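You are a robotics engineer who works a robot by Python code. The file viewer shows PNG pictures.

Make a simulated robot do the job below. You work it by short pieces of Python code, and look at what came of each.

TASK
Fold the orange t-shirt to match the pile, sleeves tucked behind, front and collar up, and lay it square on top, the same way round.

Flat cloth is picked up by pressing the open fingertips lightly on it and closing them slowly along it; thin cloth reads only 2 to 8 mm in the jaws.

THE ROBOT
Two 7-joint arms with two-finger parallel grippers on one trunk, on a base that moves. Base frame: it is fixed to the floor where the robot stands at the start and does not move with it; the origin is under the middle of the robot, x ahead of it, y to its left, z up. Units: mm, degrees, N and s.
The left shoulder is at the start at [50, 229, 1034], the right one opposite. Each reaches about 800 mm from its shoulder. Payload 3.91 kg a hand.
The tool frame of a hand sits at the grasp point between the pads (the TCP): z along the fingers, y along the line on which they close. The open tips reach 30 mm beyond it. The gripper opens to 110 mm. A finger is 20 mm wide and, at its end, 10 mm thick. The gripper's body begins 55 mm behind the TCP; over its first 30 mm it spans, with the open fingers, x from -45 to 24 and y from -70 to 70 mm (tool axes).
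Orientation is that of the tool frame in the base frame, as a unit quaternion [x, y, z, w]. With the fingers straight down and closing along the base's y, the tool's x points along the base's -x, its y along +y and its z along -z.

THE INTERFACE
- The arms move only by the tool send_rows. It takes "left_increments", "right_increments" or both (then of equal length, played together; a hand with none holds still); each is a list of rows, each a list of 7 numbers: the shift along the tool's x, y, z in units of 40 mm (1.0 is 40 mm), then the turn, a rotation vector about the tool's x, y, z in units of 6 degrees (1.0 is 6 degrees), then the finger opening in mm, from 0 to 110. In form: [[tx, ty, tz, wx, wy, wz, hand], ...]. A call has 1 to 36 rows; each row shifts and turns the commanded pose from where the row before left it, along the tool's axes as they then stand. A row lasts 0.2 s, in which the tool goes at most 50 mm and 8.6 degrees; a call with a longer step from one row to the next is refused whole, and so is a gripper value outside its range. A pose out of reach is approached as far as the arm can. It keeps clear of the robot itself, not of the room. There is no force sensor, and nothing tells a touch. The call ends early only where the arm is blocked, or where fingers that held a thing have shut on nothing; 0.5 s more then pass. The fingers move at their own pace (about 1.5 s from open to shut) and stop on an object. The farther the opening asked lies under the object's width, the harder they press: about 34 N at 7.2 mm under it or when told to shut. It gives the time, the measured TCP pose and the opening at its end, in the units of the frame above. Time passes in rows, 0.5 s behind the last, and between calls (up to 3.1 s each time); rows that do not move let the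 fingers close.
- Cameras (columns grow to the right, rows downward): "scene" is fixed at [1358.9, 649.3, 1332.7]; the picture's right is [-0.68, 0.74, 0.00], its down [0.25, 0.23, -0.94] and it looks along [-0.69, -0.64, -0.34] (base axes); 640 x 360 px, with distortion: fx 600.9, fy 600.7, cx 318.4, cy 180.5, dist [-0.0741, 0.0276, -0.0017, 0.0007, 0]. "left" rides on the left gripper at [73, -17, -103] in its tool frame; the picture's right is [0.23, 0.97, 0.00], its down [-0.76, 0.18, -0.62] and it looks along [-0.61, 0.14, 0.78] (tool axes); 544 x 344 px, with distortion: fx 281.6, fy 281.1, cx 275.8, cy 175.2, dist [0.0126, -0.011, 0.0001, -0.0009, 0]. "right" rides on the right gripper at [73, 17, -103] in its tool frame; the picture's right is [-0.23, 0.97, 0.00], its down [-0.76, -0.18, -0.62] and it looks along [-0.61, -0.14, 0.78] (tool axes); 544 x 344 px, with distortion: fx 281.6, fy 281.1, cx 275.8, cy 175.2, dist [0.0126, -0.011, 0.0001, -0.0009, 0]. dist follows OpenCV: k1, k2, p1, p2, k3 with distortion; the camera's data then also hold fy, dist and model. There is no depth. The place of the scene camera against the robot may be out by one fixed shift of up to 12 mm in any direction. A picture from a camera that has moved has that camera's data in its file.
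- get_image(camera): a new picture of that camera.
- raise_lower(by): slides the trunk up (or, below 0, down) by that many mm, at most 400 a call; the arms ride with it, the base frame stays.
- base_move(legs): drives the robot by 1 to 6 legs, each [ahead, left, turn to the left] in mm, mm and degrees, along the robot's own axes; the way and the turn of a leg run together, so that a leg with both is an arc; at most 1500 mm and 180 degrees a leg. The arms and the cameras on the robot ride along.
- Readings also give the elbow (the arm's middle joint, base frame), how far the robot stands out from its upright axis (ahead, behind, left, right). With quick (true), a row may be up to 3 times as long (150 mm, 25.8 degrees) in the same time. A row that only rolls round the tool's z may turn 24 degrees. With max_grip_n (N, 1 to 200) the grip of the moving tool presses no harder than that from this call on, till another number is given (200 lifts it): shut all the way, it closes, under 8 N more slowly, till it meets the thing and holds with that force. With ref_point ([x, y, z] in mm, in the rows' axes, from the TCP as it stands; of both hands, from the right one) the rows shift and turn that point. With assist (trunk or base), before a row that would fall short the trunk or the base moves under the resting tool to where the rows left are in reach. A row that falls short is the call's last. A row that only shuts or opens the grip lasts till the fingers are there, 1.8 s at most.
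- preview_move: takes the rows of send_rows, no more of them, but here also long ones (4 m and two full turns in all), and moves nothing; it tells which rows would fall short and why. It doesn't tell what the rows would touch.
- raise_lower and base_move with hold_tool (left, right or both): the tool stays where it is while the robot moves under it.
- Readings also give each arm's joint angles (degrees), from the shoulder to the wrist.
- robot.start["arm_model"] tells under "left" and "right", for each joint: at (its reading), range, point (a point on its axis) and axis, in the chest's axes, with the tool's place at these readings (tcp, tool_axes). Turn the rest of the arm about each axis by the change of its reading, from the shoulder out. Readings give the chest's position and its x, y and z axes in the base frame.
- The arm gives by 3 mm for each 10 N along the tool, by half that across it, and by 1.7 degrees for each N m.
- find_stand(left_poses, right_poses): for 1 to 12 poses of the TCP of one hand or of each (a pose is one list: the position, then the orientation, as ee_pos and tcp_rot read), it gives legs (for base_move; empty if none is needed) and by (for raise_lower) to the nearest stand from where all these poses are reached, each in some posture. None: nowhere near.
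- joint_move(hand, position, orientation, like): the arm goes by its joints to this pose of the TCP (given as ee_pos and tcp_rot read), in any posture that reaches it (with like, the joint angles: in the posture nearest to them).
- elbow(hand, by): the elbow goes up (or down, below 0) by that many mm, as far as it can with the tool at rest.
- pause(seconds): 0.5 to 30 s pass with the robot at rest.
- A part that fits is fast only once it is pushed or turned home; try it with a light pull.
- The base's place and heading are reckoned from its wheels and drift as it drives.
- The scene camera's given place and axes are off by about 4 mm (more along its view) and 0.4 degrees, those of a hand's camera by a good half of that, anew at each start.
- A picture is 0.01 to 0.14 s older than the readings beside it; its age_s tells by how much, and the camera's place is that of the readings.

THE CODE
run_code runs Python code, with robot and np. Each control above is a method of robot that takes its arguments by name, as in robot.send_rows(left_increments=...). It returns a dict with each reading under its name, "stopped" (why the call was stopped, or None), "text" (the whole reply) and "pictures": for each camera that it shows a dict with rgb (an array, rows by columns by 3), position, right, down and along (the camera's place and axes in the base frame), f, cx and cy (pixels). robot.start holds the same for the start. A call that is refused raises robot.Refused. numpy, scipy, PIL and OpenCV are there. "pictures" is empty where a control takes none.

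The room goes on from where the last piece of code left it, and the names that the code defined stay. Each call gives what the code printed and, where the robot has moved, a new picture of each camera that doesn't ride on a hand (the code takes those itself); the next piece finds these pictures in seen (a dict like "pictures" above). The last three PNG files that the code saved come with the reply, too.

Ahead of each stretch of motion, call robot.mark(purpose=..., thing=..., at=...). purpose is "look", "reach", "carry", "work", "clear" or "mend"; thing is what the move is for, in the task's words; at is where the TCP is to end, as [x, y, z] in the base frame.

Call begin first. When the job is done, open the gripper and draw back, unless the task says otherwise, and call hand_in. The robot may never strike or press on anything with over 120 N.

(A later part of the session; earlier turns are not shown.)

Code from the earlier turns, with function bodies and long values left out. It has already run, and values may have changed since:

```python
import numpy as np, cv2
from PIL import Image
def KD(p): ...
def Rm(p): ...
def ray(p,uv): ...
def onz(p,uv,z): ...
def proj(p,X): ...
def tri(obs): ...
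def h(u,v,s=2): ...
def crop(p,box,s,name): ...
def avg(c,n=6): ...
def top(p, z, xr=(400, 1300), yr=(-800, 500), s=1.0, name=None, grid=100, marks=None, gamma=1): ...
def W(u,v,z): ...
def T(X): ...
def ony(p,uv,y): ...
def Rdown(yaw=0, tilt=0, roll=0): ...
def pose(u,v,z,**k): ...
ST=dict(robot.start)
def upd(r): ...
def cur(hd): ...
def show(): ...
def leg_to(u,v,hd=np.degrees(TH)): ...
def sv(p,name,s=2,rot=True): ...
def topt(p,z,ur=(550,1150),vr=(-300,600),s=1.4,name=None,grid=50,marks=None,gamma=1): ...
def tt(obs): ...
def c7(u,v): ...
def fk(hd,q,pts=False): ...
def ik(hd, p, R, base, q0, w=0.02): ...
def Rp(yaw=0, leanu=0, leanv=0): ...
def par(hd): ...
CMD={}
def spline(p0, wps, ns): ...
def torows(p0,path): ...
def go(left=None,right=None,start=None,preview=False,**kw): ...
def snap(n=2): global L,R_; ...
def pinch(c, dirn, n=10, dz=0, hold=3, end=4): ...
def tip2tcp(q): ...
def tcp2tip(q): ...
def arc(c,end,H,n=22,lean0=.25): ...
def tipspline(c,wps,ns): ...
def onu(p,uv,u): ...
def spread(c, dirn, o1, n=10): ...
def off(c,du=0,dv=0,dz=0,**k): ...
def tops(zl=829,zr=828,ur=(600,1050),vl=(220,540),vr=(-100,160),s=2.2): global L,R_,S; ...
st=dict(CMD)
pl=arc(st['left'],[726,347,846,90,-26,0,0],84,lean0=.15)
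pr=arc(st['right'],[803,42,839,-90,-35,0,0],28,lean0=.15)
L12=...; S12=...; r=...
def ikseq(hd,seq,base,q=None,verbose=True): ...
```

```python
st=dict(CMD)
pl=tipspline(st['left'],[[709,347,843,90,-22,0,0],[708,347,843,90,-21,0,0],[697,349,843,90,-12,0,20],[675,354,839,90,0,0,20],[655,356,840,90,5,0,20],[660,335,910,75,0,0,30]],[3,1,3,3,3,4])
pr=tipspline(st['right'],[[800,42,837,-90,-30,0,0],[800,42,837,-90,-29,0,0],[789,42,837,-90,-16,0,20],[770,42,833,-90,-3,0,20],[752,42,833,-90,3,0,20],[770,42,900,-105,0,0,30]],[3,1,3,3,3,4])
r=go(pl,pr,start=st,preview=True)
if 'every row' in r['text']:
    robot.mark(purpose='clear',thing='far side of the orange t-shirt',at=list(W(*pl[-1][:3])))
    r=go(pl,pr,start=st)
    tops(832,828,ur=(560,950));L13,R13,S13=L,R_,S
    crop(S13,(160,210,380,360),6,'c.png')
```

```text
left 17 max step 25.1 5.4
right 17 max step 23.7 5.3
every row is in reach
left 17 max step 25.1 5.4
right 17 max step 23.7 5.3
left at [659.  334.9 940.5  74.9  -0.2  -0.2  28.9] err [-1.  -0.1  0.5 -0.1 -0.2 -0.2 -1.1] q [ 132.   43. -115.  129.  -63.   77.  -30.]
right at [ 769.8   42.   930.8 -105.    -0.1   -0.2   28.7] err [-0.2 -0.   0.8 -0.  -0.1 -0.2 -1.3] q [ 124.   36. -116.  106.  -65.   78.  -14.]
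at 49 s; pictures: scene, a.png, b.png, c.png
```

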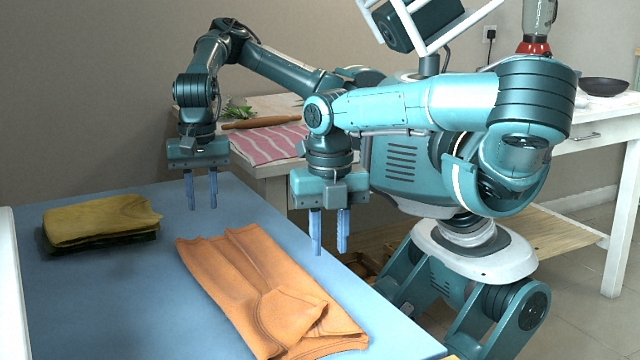

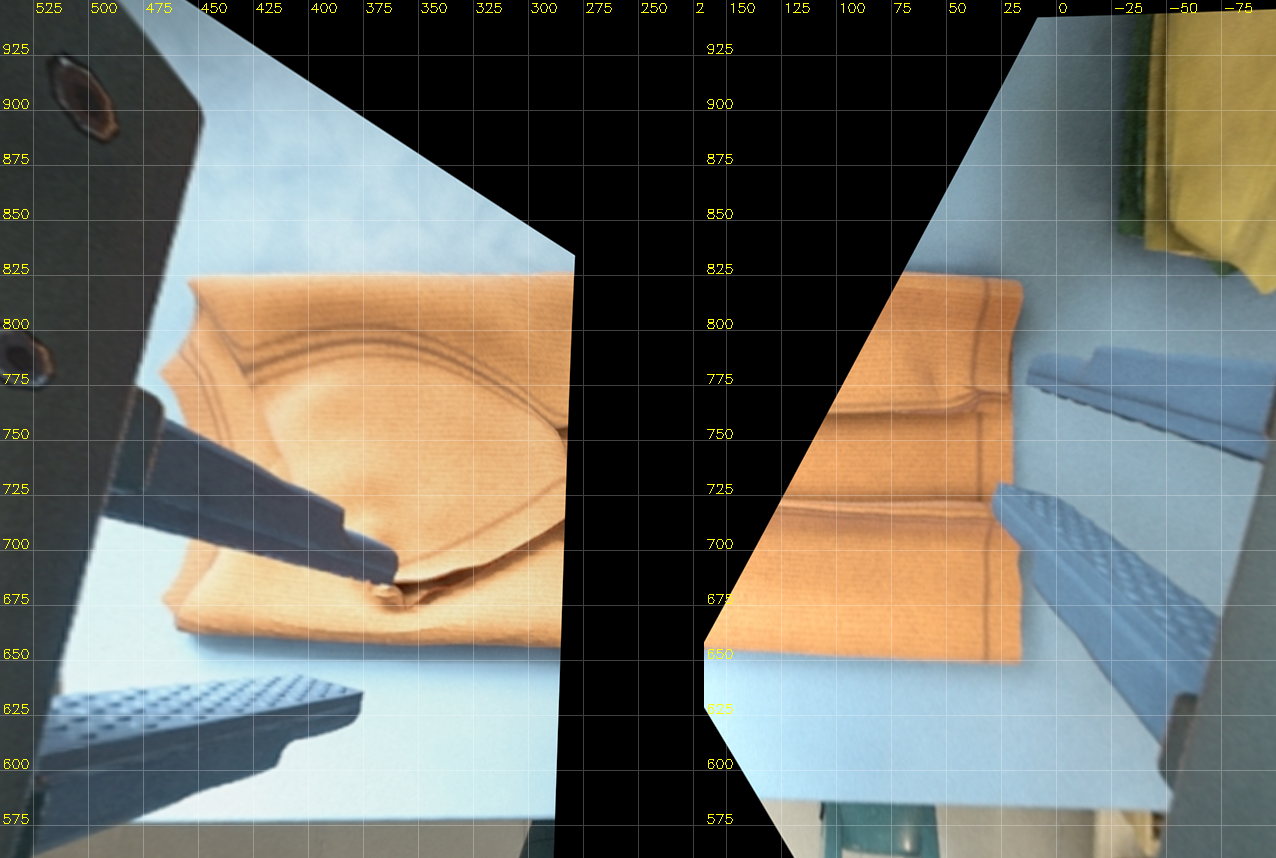

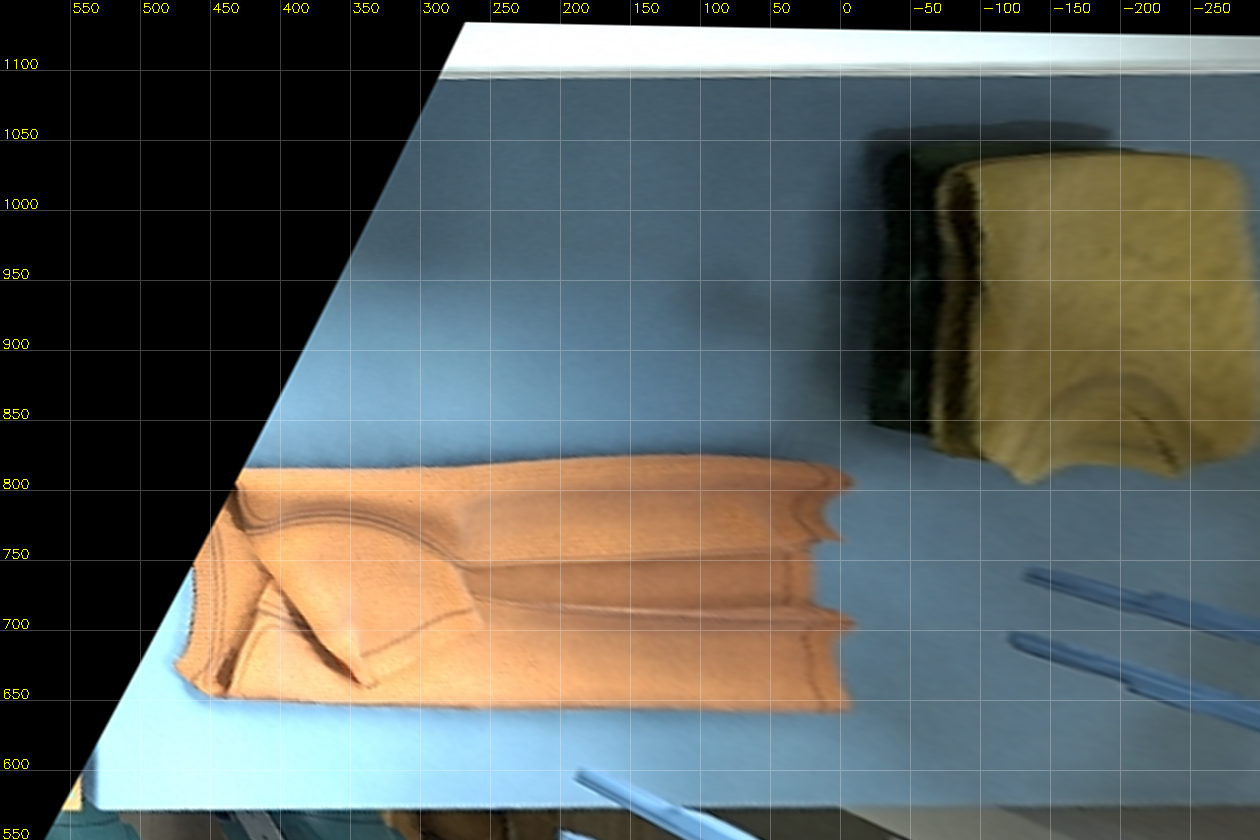

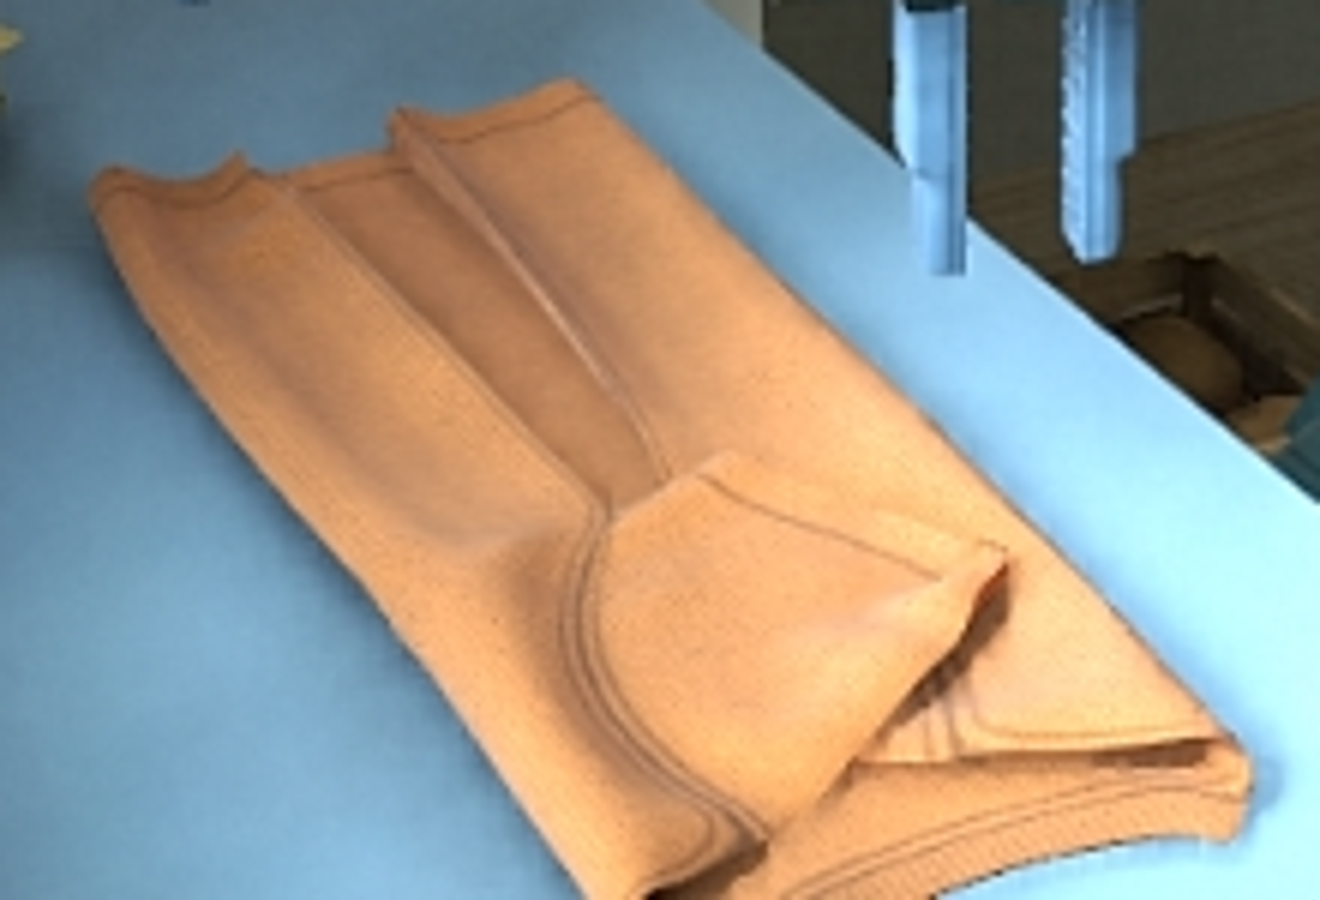

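```python
st=dict(CMD)
pl=spline(st['left'],[[674,34,910,0,-3,0,46]],[15]);pr=spline(st['right'],[[802,34,910,-180,3,0,46]],[15])
pl2=np.vstack([pl,spline(pl[-1],[off(pl[-1],0,0,-60)],[6])]);pr2=np.vstack([pr,spline(pr[-1],[off(pr[-1],0,0,-60)],[6])])
r=go(pl2,pr2,start=st,preview=True)
if 'every row' in r['text']:
    robot.mark(purpose='reach',thing='hem of the orange t-shirt',at=list(W(674,34,852)))
    r=go(pl,pr,start=st)
    tops(829,829,ur=(560,950),vl=(-100,220),vr=(-100,200));L14,R14,S14=L,R_,S
    Image.fromarray(np.hstack([L['rgb'],R_['rgb']])).save('b.png')
```

```text
left 21 max step 30.2 7.5
right 21 max step 14.4 7.5
every row is in reach
left 15 max step 30.2 7.5
right 15 max step 3.9 7.5
left at [672.7  33.4 909.3  -0.1  -3.   -0.4  44.9] err [-1.3 -0.6 -0.7 -0.1  0.  -0.4 -1.1] q [114. -13. -99.  85. -68.  79. -86.]
right at [801.8  33.7 910.  179.7   3.1  -0.3  44.7] err [ -0.2  -0.3   0.  359.7   0.1  -0.3  -1.3] q [ 126.   30. -128.   97.  -57.   73.   51.]
at 52 s; pictures: scene, a.png, b.png
```

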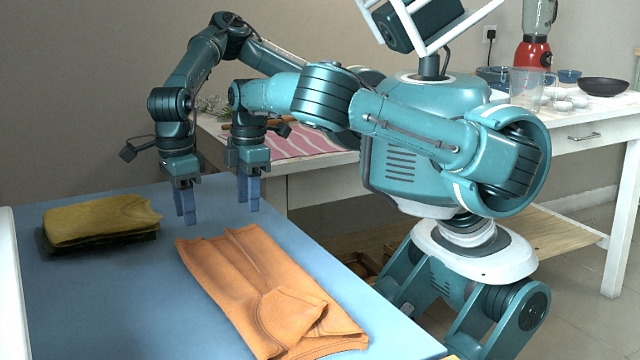

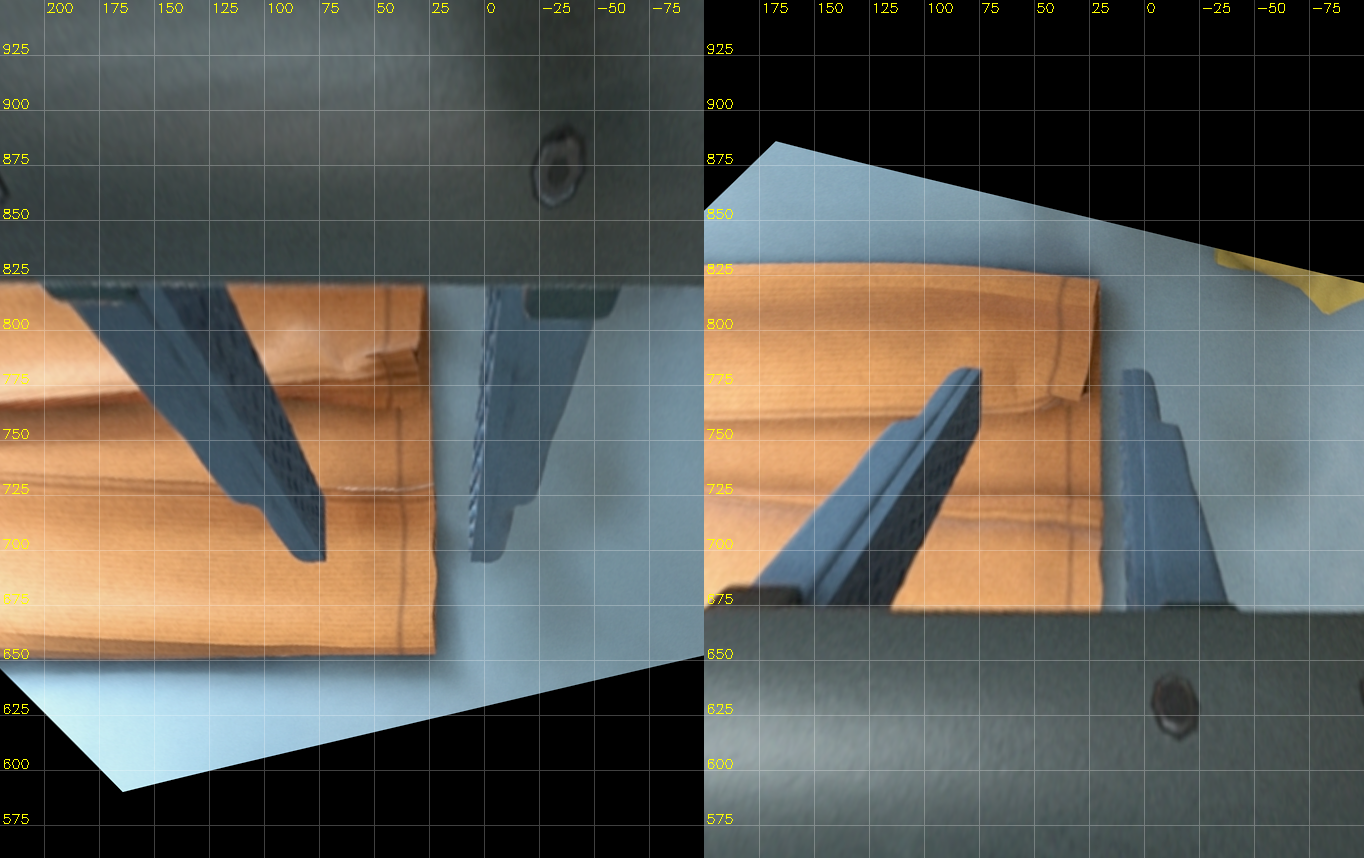

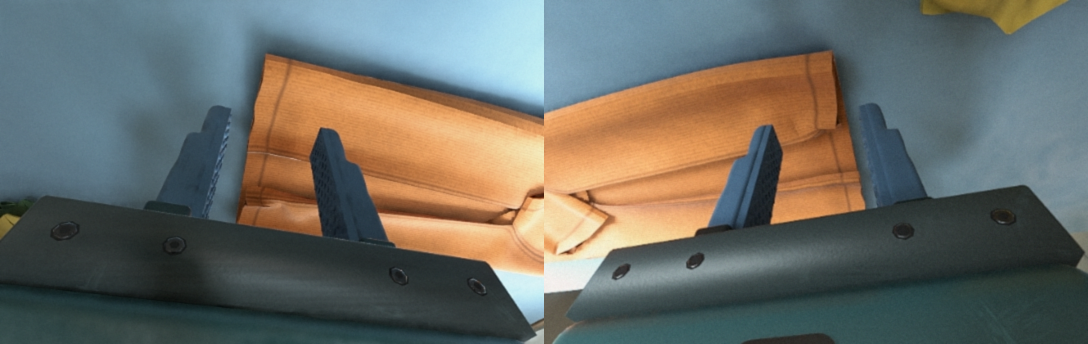

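```python
st=dict(CMD)
gl=tip2tcp([679,39,820,0,-2,-3,46]);gr=tip2tcp([800,37,820,-180,2,-3,46])
pl=spline(st['left'],[off(gl,0,0,16),gl],[4,3]);pr=spline(st['right'],[off(gr,0,0,16),gr],[4,3])
def pinch2(c,dirn,n=10,hold=3,end=5,lean_to=None,dz=0):
    a=tcp2tip(c);out=[];o0=c[6]
    for i in range(1,n+1):
        q=a.copy();o=o0*(1-i/n);q[6]=o
        q[:2]+=np.array(dirn)*(o0-max(o,end))/2;q[2]+=dz*i/n
        if lean_to is not None:q[5]=a[5]+(lean_to-a[5])*i/n
        out.append(tip2tcp(q))
    return np.array(out+[out[-1]]*hold)
r=go(np.vstack([pl,pinch2(gl,(0,1))]),np.vstack([pr,pinch2(gr,(0,1))]),start=st,preview=True)
if 'every row' in r['text']:
    r=go(pl,pr,start=st)
    La=avg('left',1);Ra=avg('right',1)
    Image.fromarray(np.hstack([La['rgb'],Ra['rgb']])).save('c.png')
    ok=all(.9<par(hd)[2]-CMD[hd][2]<7 for hd in('left','right'));print(ok)
    if ok:
        st=dict(CMD)
        robot.mark(purpose='work',thing='pinch the hem of the orange t-shirt',at=list(W(679,60,852)))
        r=go(pinch2(gl,(0,1)),pinch2(gr,(0,1)),start=st)
    L15,R15=snap()
```

```text
left 20 max step 14.8 1.1
right 20 max step 14.7 1.1
every row is in reach
left 7 max step 14.8 1.1
right 7 max step 14.7 1.1
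left at [676.4  37.4 852.8  -0.1  -2.3  -2.8  44.9] err [-1.6 -0.   2.9 -0.1 -0.3  0.2 -1.1] q [ 108.  -15. -105.   84.  -72.   76.  -86.]
right at [801.2  36.3 852.9 179.9   1.9  -3.2  44.7] err [  0.1   0.9   3.  359.9  -0.1  -0.2  -1.3] q [ 118.   32. -127.  100.  -65.   66.   54.]
True
left 13 max step 2.3 0.0
right 13 max step 2.3 0.0
left at [677.   56.6 853.6  -0.1  -2.2  -2.8   5.8] err [-0.9 -1.3  3.7 -0.1 -0.2  0.2  5.8] q [ 110.  -12. -106.   88.  -71.   75.  -86.]
right at [801.5  55.6 853.8 179.8   1.9  -3.5   6.8] err [  0.4  -0.3   3.9 359.8  -0.1  -0.5   6.8] q [ 117.   30. -125.   98.  -64.   66.   56.]
at 62 s; pictures: scene, c.png, a.png, b.png
```

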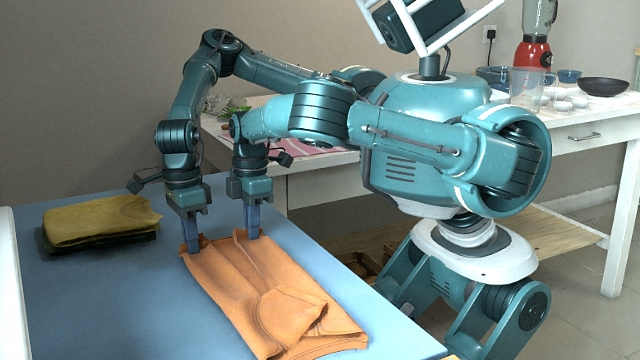

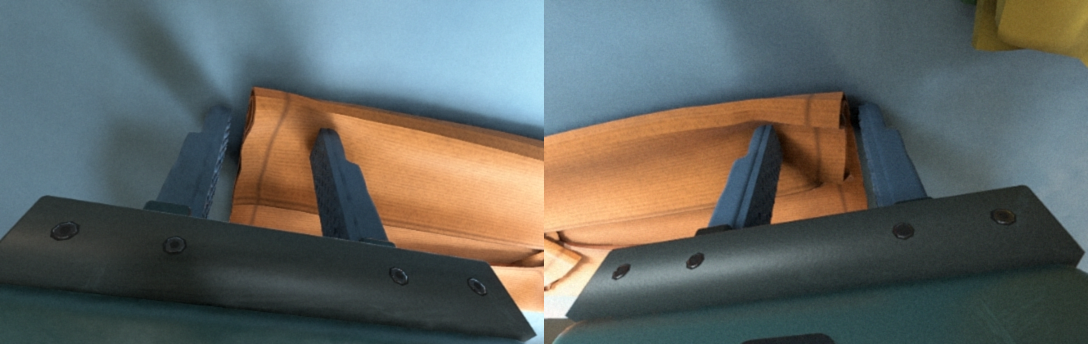

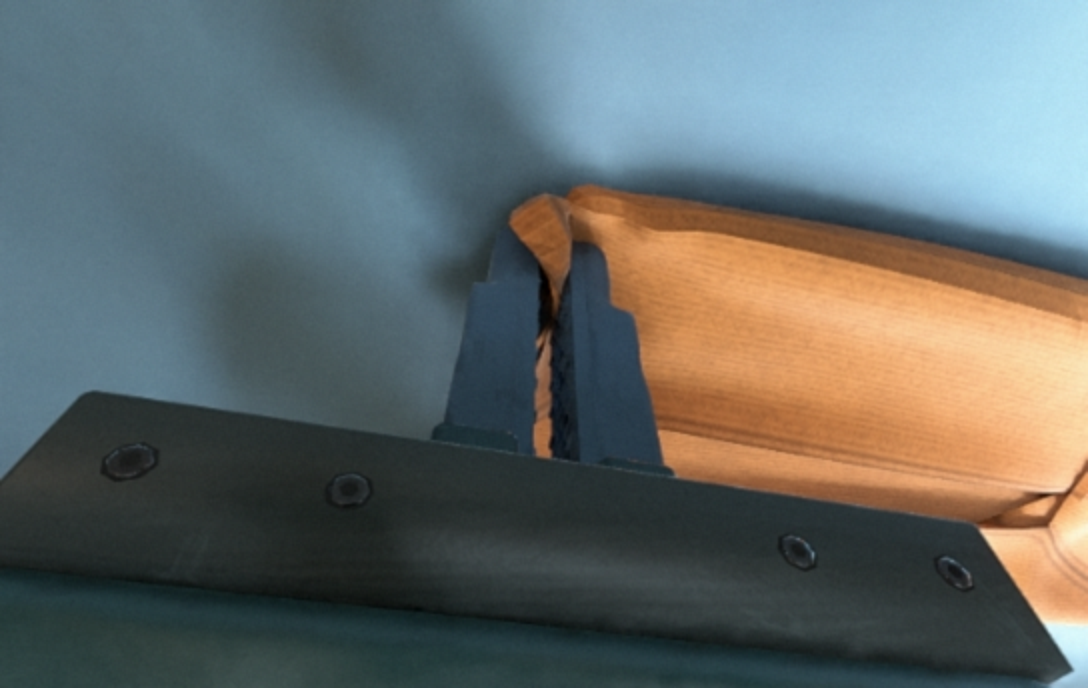

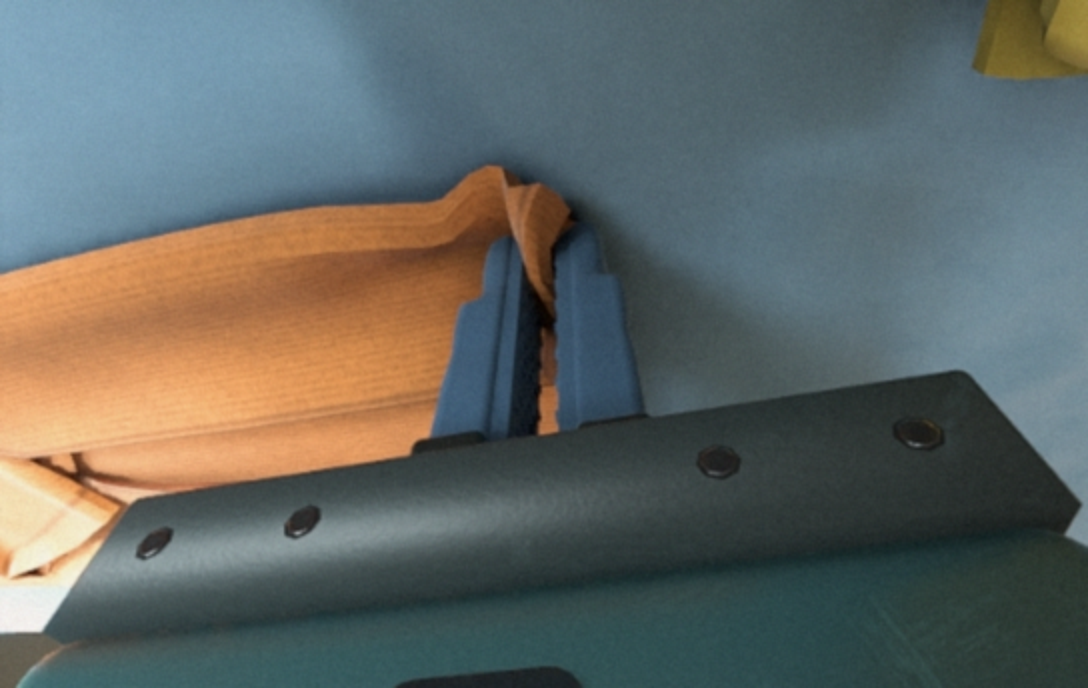

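```python
st=dict(CMD)
def arc1(c,n=14):
    a=tcp2tip(c);out=[]
    for i in range(1,n+1):
        s=i/n;s=.4*s+.6*(3*s*s-2*s**3);ph=np.radians(63)*s
        q=a.copy();q[1]=a[1]+183*(1-np.cos(ph));q[2]=a[2]+174*np.sin(ph);q[5]=a[5]*(1-s);q[6]=0;out.append(tip2tcp(q))
    return np.array(out)
pl=arc1(st['left']);pr=arc1(st['right'])
r=go(pl,pr,start=st,preview=True)
if 'every row' in r['text']:
    robot.mark(purpose='work',thing='fold the hem of the orange t-shirt up to its shoulders',at=list(W(679,435,872)))
    r=go(pl,pr,start=st)
    L16,R16=snap();S16=avg('scene',2);crop(S16,(130,120,400,360),4,'c.png')
```

```text
left 14 max step 18.1 0.3
right 14 max step 18.1 0.3
every row is in reach
left 14 max step 18.1 0.3
right 14 max step 18.1 0.3
left at [ 676.4  159.3 1005.2   -0.1   -2.1   -0.2    5.3] err [-1.6 -0.1  0.2 -0.1 -0.1 -0.2  5.3] q [122.  11. -93. 102. -60.  88. -91.]
right at [ 801.5  156.7 1007.   179.5    1.9   -0.5    6.6] err [  0.4  -0.7   2.  359.5  -0.1  -0.5   6.6] q [ 128.   13. -114.   81.  -50.   85.   58.]
at 65 s; pictures: scene, a.png, b.png, c.png
```

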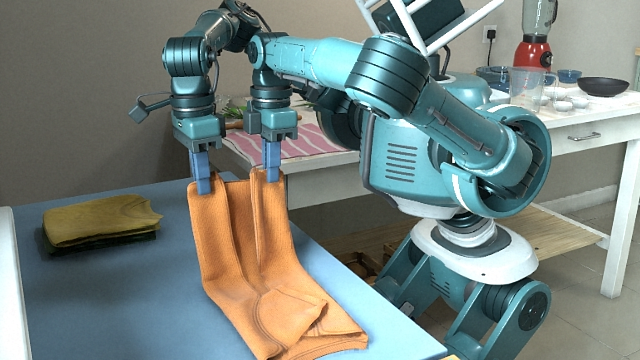

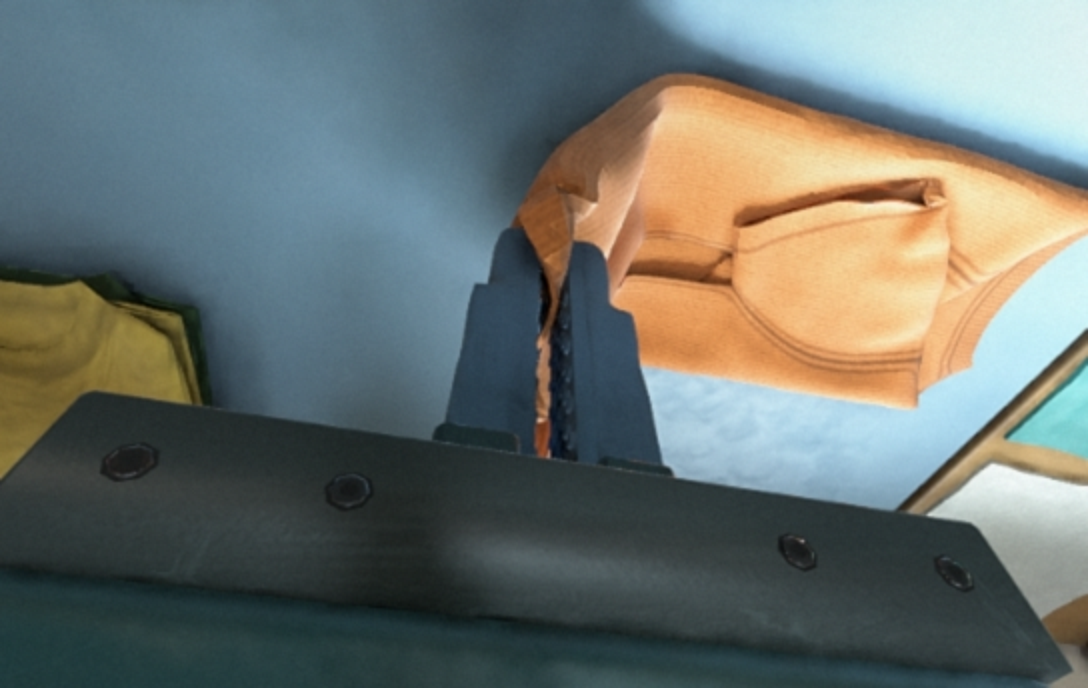

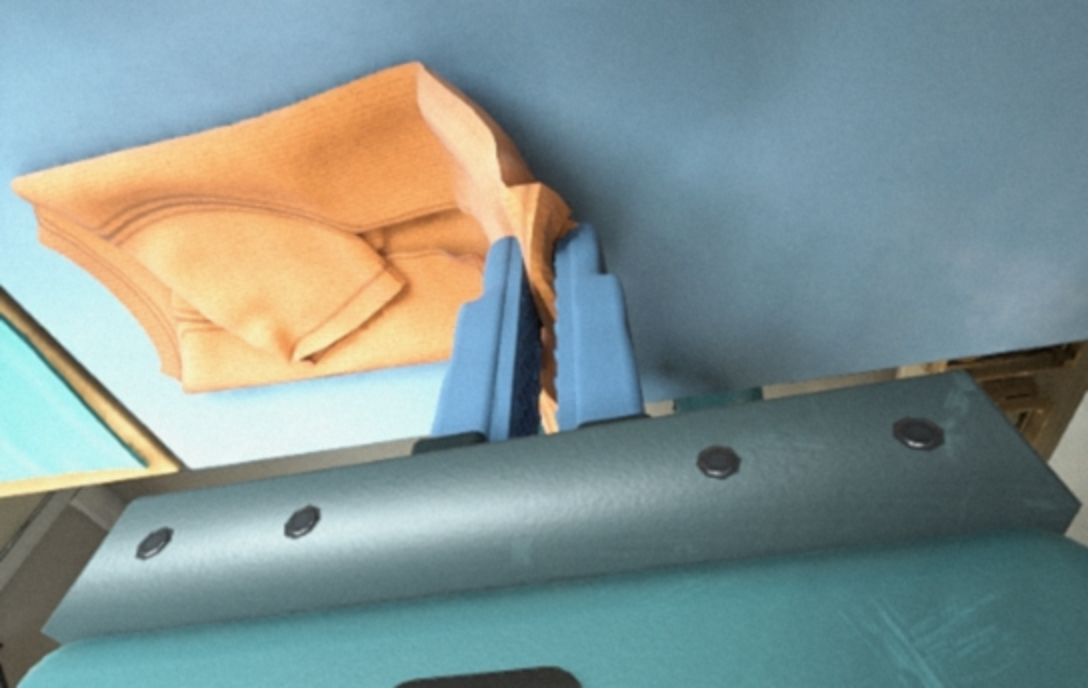

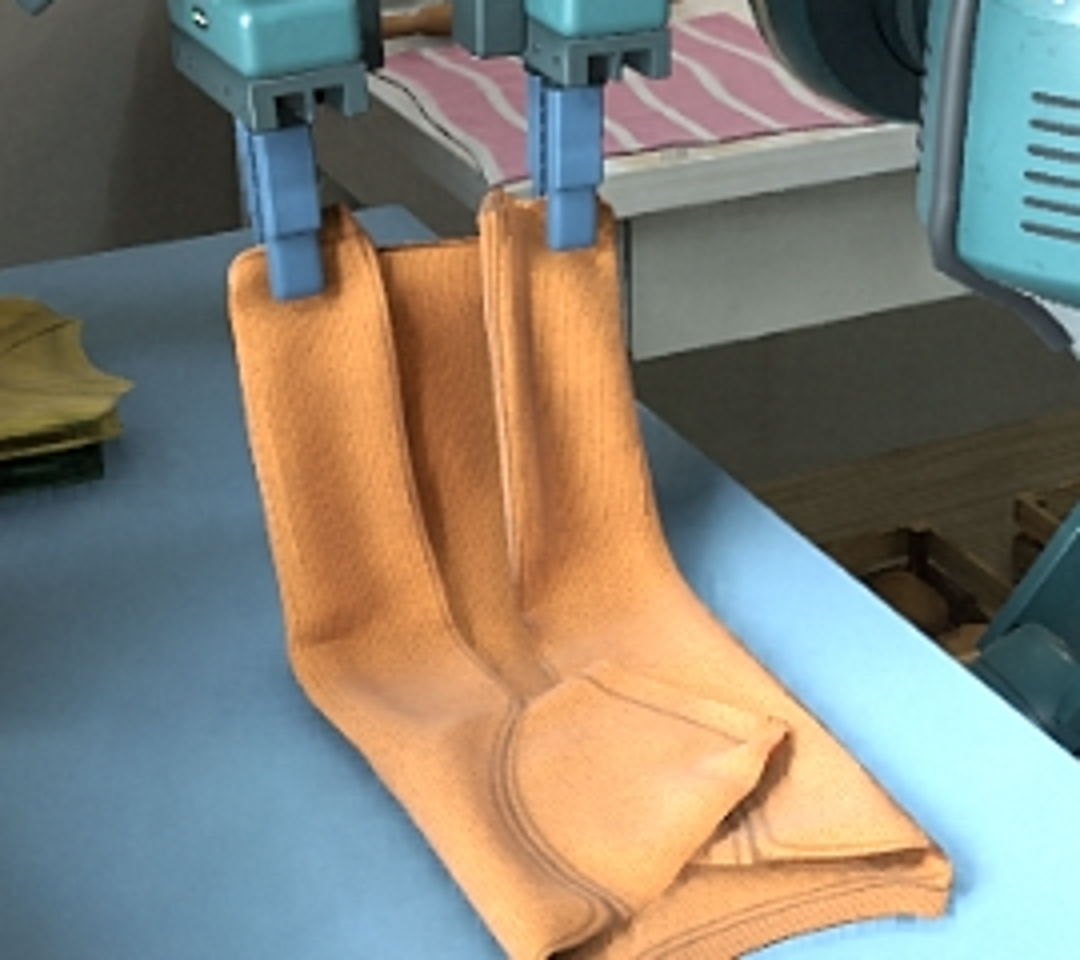

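```python
def rebase(hd):
    q=par(hd)
    q[3]=CMD[hd][3]+((q[3]-CMD[hd][3]+180)%360-180);q[6]=CMD[hd][6];CMD[hd]=q
b=ST['robot x, y, heading']
r=upd(robot.base_move(legs=[leg_to(339,350,b[2])]));show()
rebase('left');rebase('right');print(CMD)
tops(832,832,ur=(560,950),vl=(220,540),vr=(220,540));L17,R17,S17=L,R_,S
crop(S17,(130,120,400,360),4,'b.png')
```

```text
left uvz [ 676.5  320.1 1004.9] yaw,tilt,roll [-0.   2.1  0.2] open 5.3 q [122.3, 11.4, -92.7, 102.1, -60.3, 87.6, -91.0] elb [ 647.   619.5 1197.9]
right uvz [ 801.4  317.4 1006.5] yaw,tilt,roll [179.6   1.9  -0.5] open 6.6 q [127.5, 12.8, -114.0, 80.7, -49.7, 84.8, 58.5] elb [ 637.    68.7 1213.9]
base [335.5 345.8] -19.6 chest 1034.2 stopped None t 67.2 [560.0, 300.0, 320.0, 350.0]
{'left': array([ 676.5,  320.1, 1004.9,   -0. ,   -2.1,   -0.2,    0. ]), 'right': array([ 801.4,  317.4, 1006.5, -180.4,    1.9,   -0.5,    0. ])}
at 67 s; pictures: scene, a.png, b.png
```

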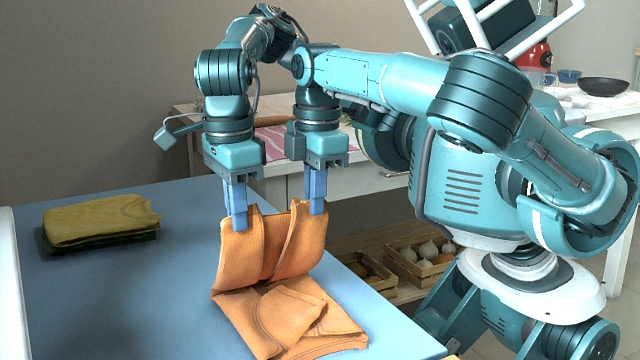

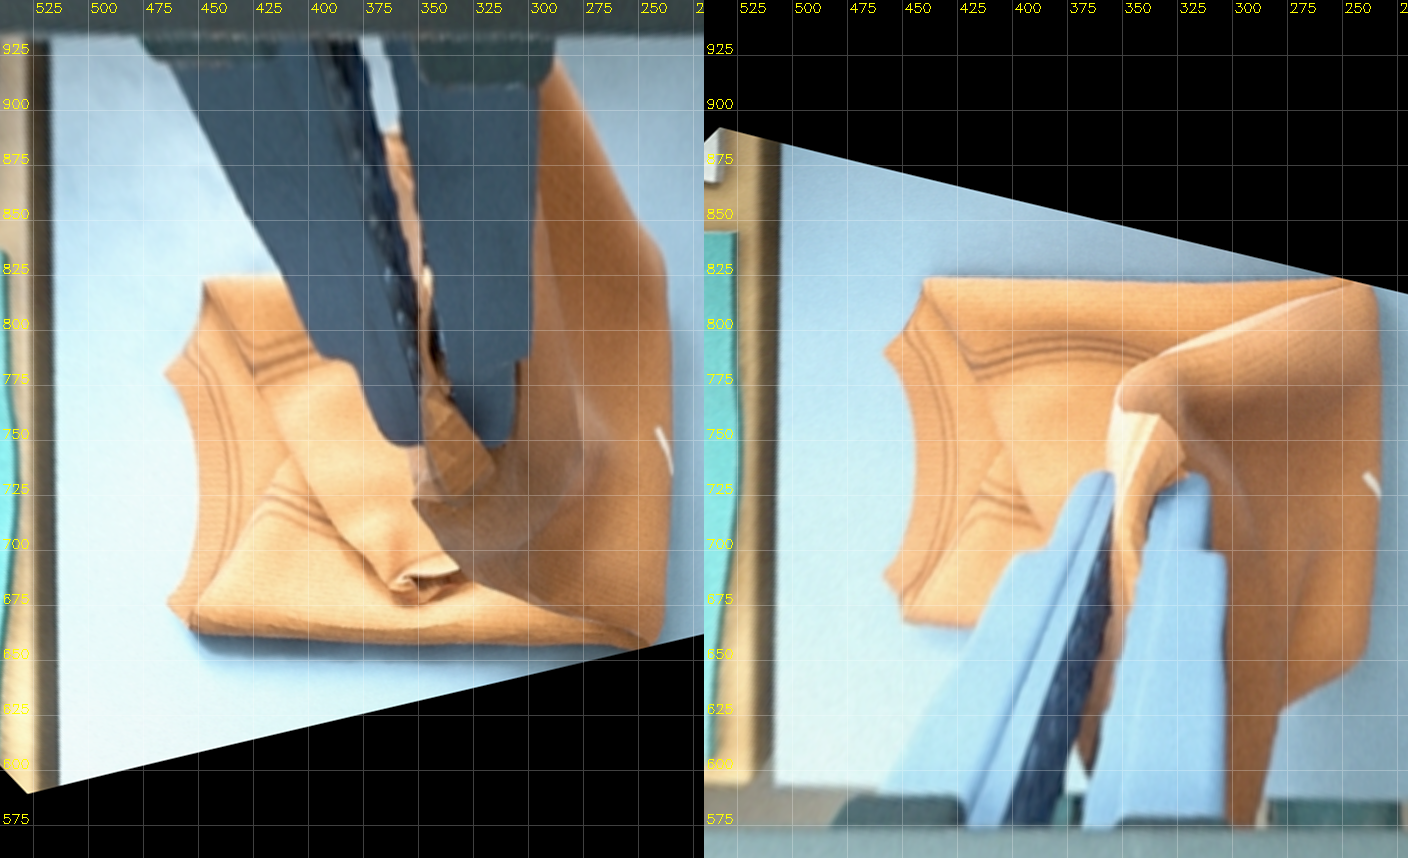

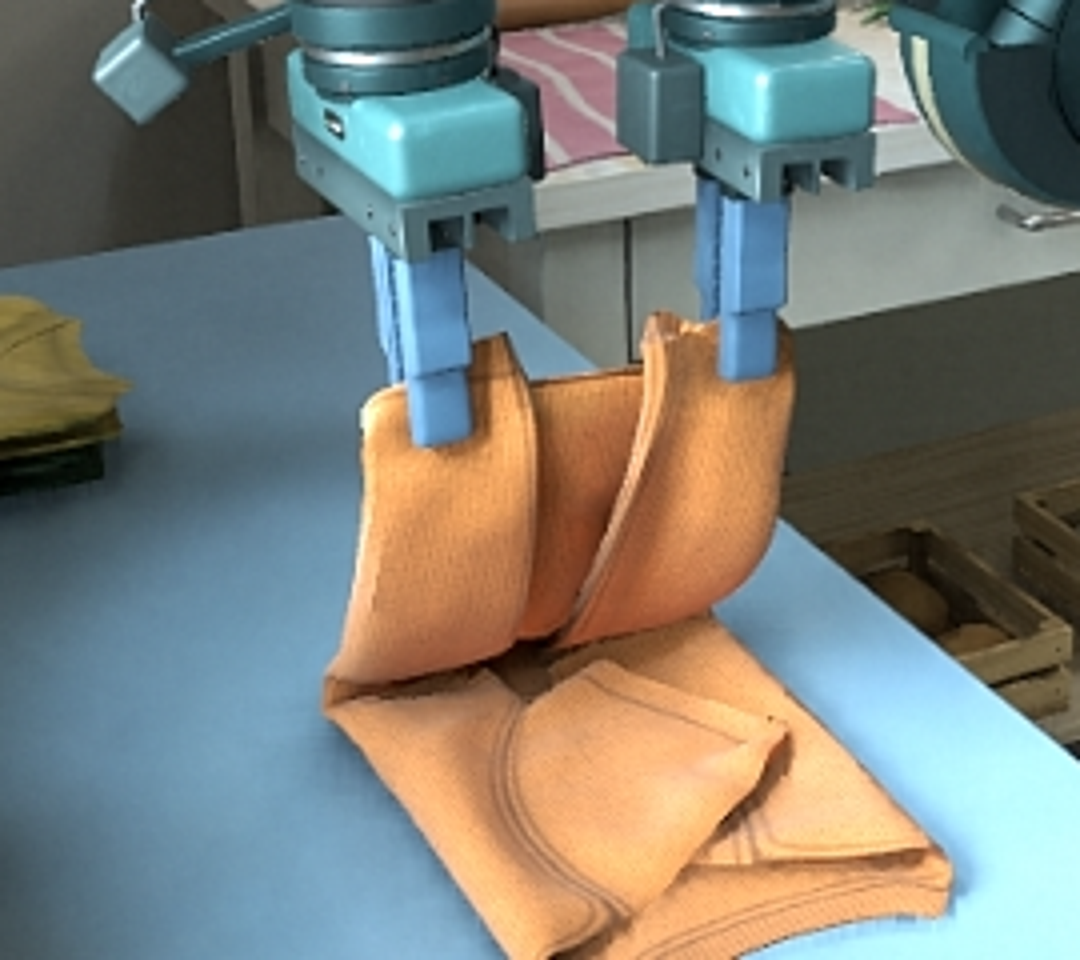

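```python
st=dict(CMD)
def arc2(c,vend,zend,du,n=14):
    a=tcp2tip(c);out=[];cv,cz=243,835
    r0=np.hypot(a[1]-cv,a[2]-cz);p0=np.arctan2(a[2]-cz,a[1]-cv);r1=np.hypot(vend-cv,zend-cz);p1=np.arctan2(zend-cz,vend-cv)
    for i in range(1,n+1):
        s=i/n;s=.4*s+.6*(3*s*s-2*s**3);ph=p0+(p1-p0)*s;rr=r0+(r1-r0)*min(1,1.3*s)
        q=a.copy();q[0]+=du*s;q[1]=cv+rr*np.cos(ph);q[2]=cz+rr*np.sin(ph);q[5]=a[5]+(24-a[5])*s;q[6]=0;out.append(tip2tcp(q))
    return np.array(out)
pl=arc2(st['left'],426,850,1);pr=arc2(st['right'],422,850,1)
r=go(pl,pr,start=st,preview=True)
if 'every row' in r['text']:
    r=go(pl,pr,start=st)
    tops(835,835,ur=(560,950),vl=(200,520),vr=(200,520));L18,R18,S18=L,R_,S
    crop(S18,(160,200,400,360),5,'b.png')
    Image.fromarray(np.hstack([L['rgb'],R_['rgb']])).save('c.png')
```

```text
left 14 max step 17.3 2.2
right 14 max step 17.2 2.3
every row is in reach
left 14 max step 17.3 2.2
right 14 max step 17.2 2.3
left at [677.6 438.5 878.1  -0.   -2.   24.    5.3] err [-0.   0.3  0.7 -0.   0.1  0.   5.3] q [ 102.   51. -100.  130.  -81.   61. -103.]
right at [802.1 434.8 878.  179.7   1.8  24.1   6.3] err [ -0.2   0.6   0.6 360.1  -0.2   0.1   6.3] q [ 107.  -23. -118.   47.  -63.   99.   63.]
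at 70 s; pictures: scene, a.png, b.png, c.png
```

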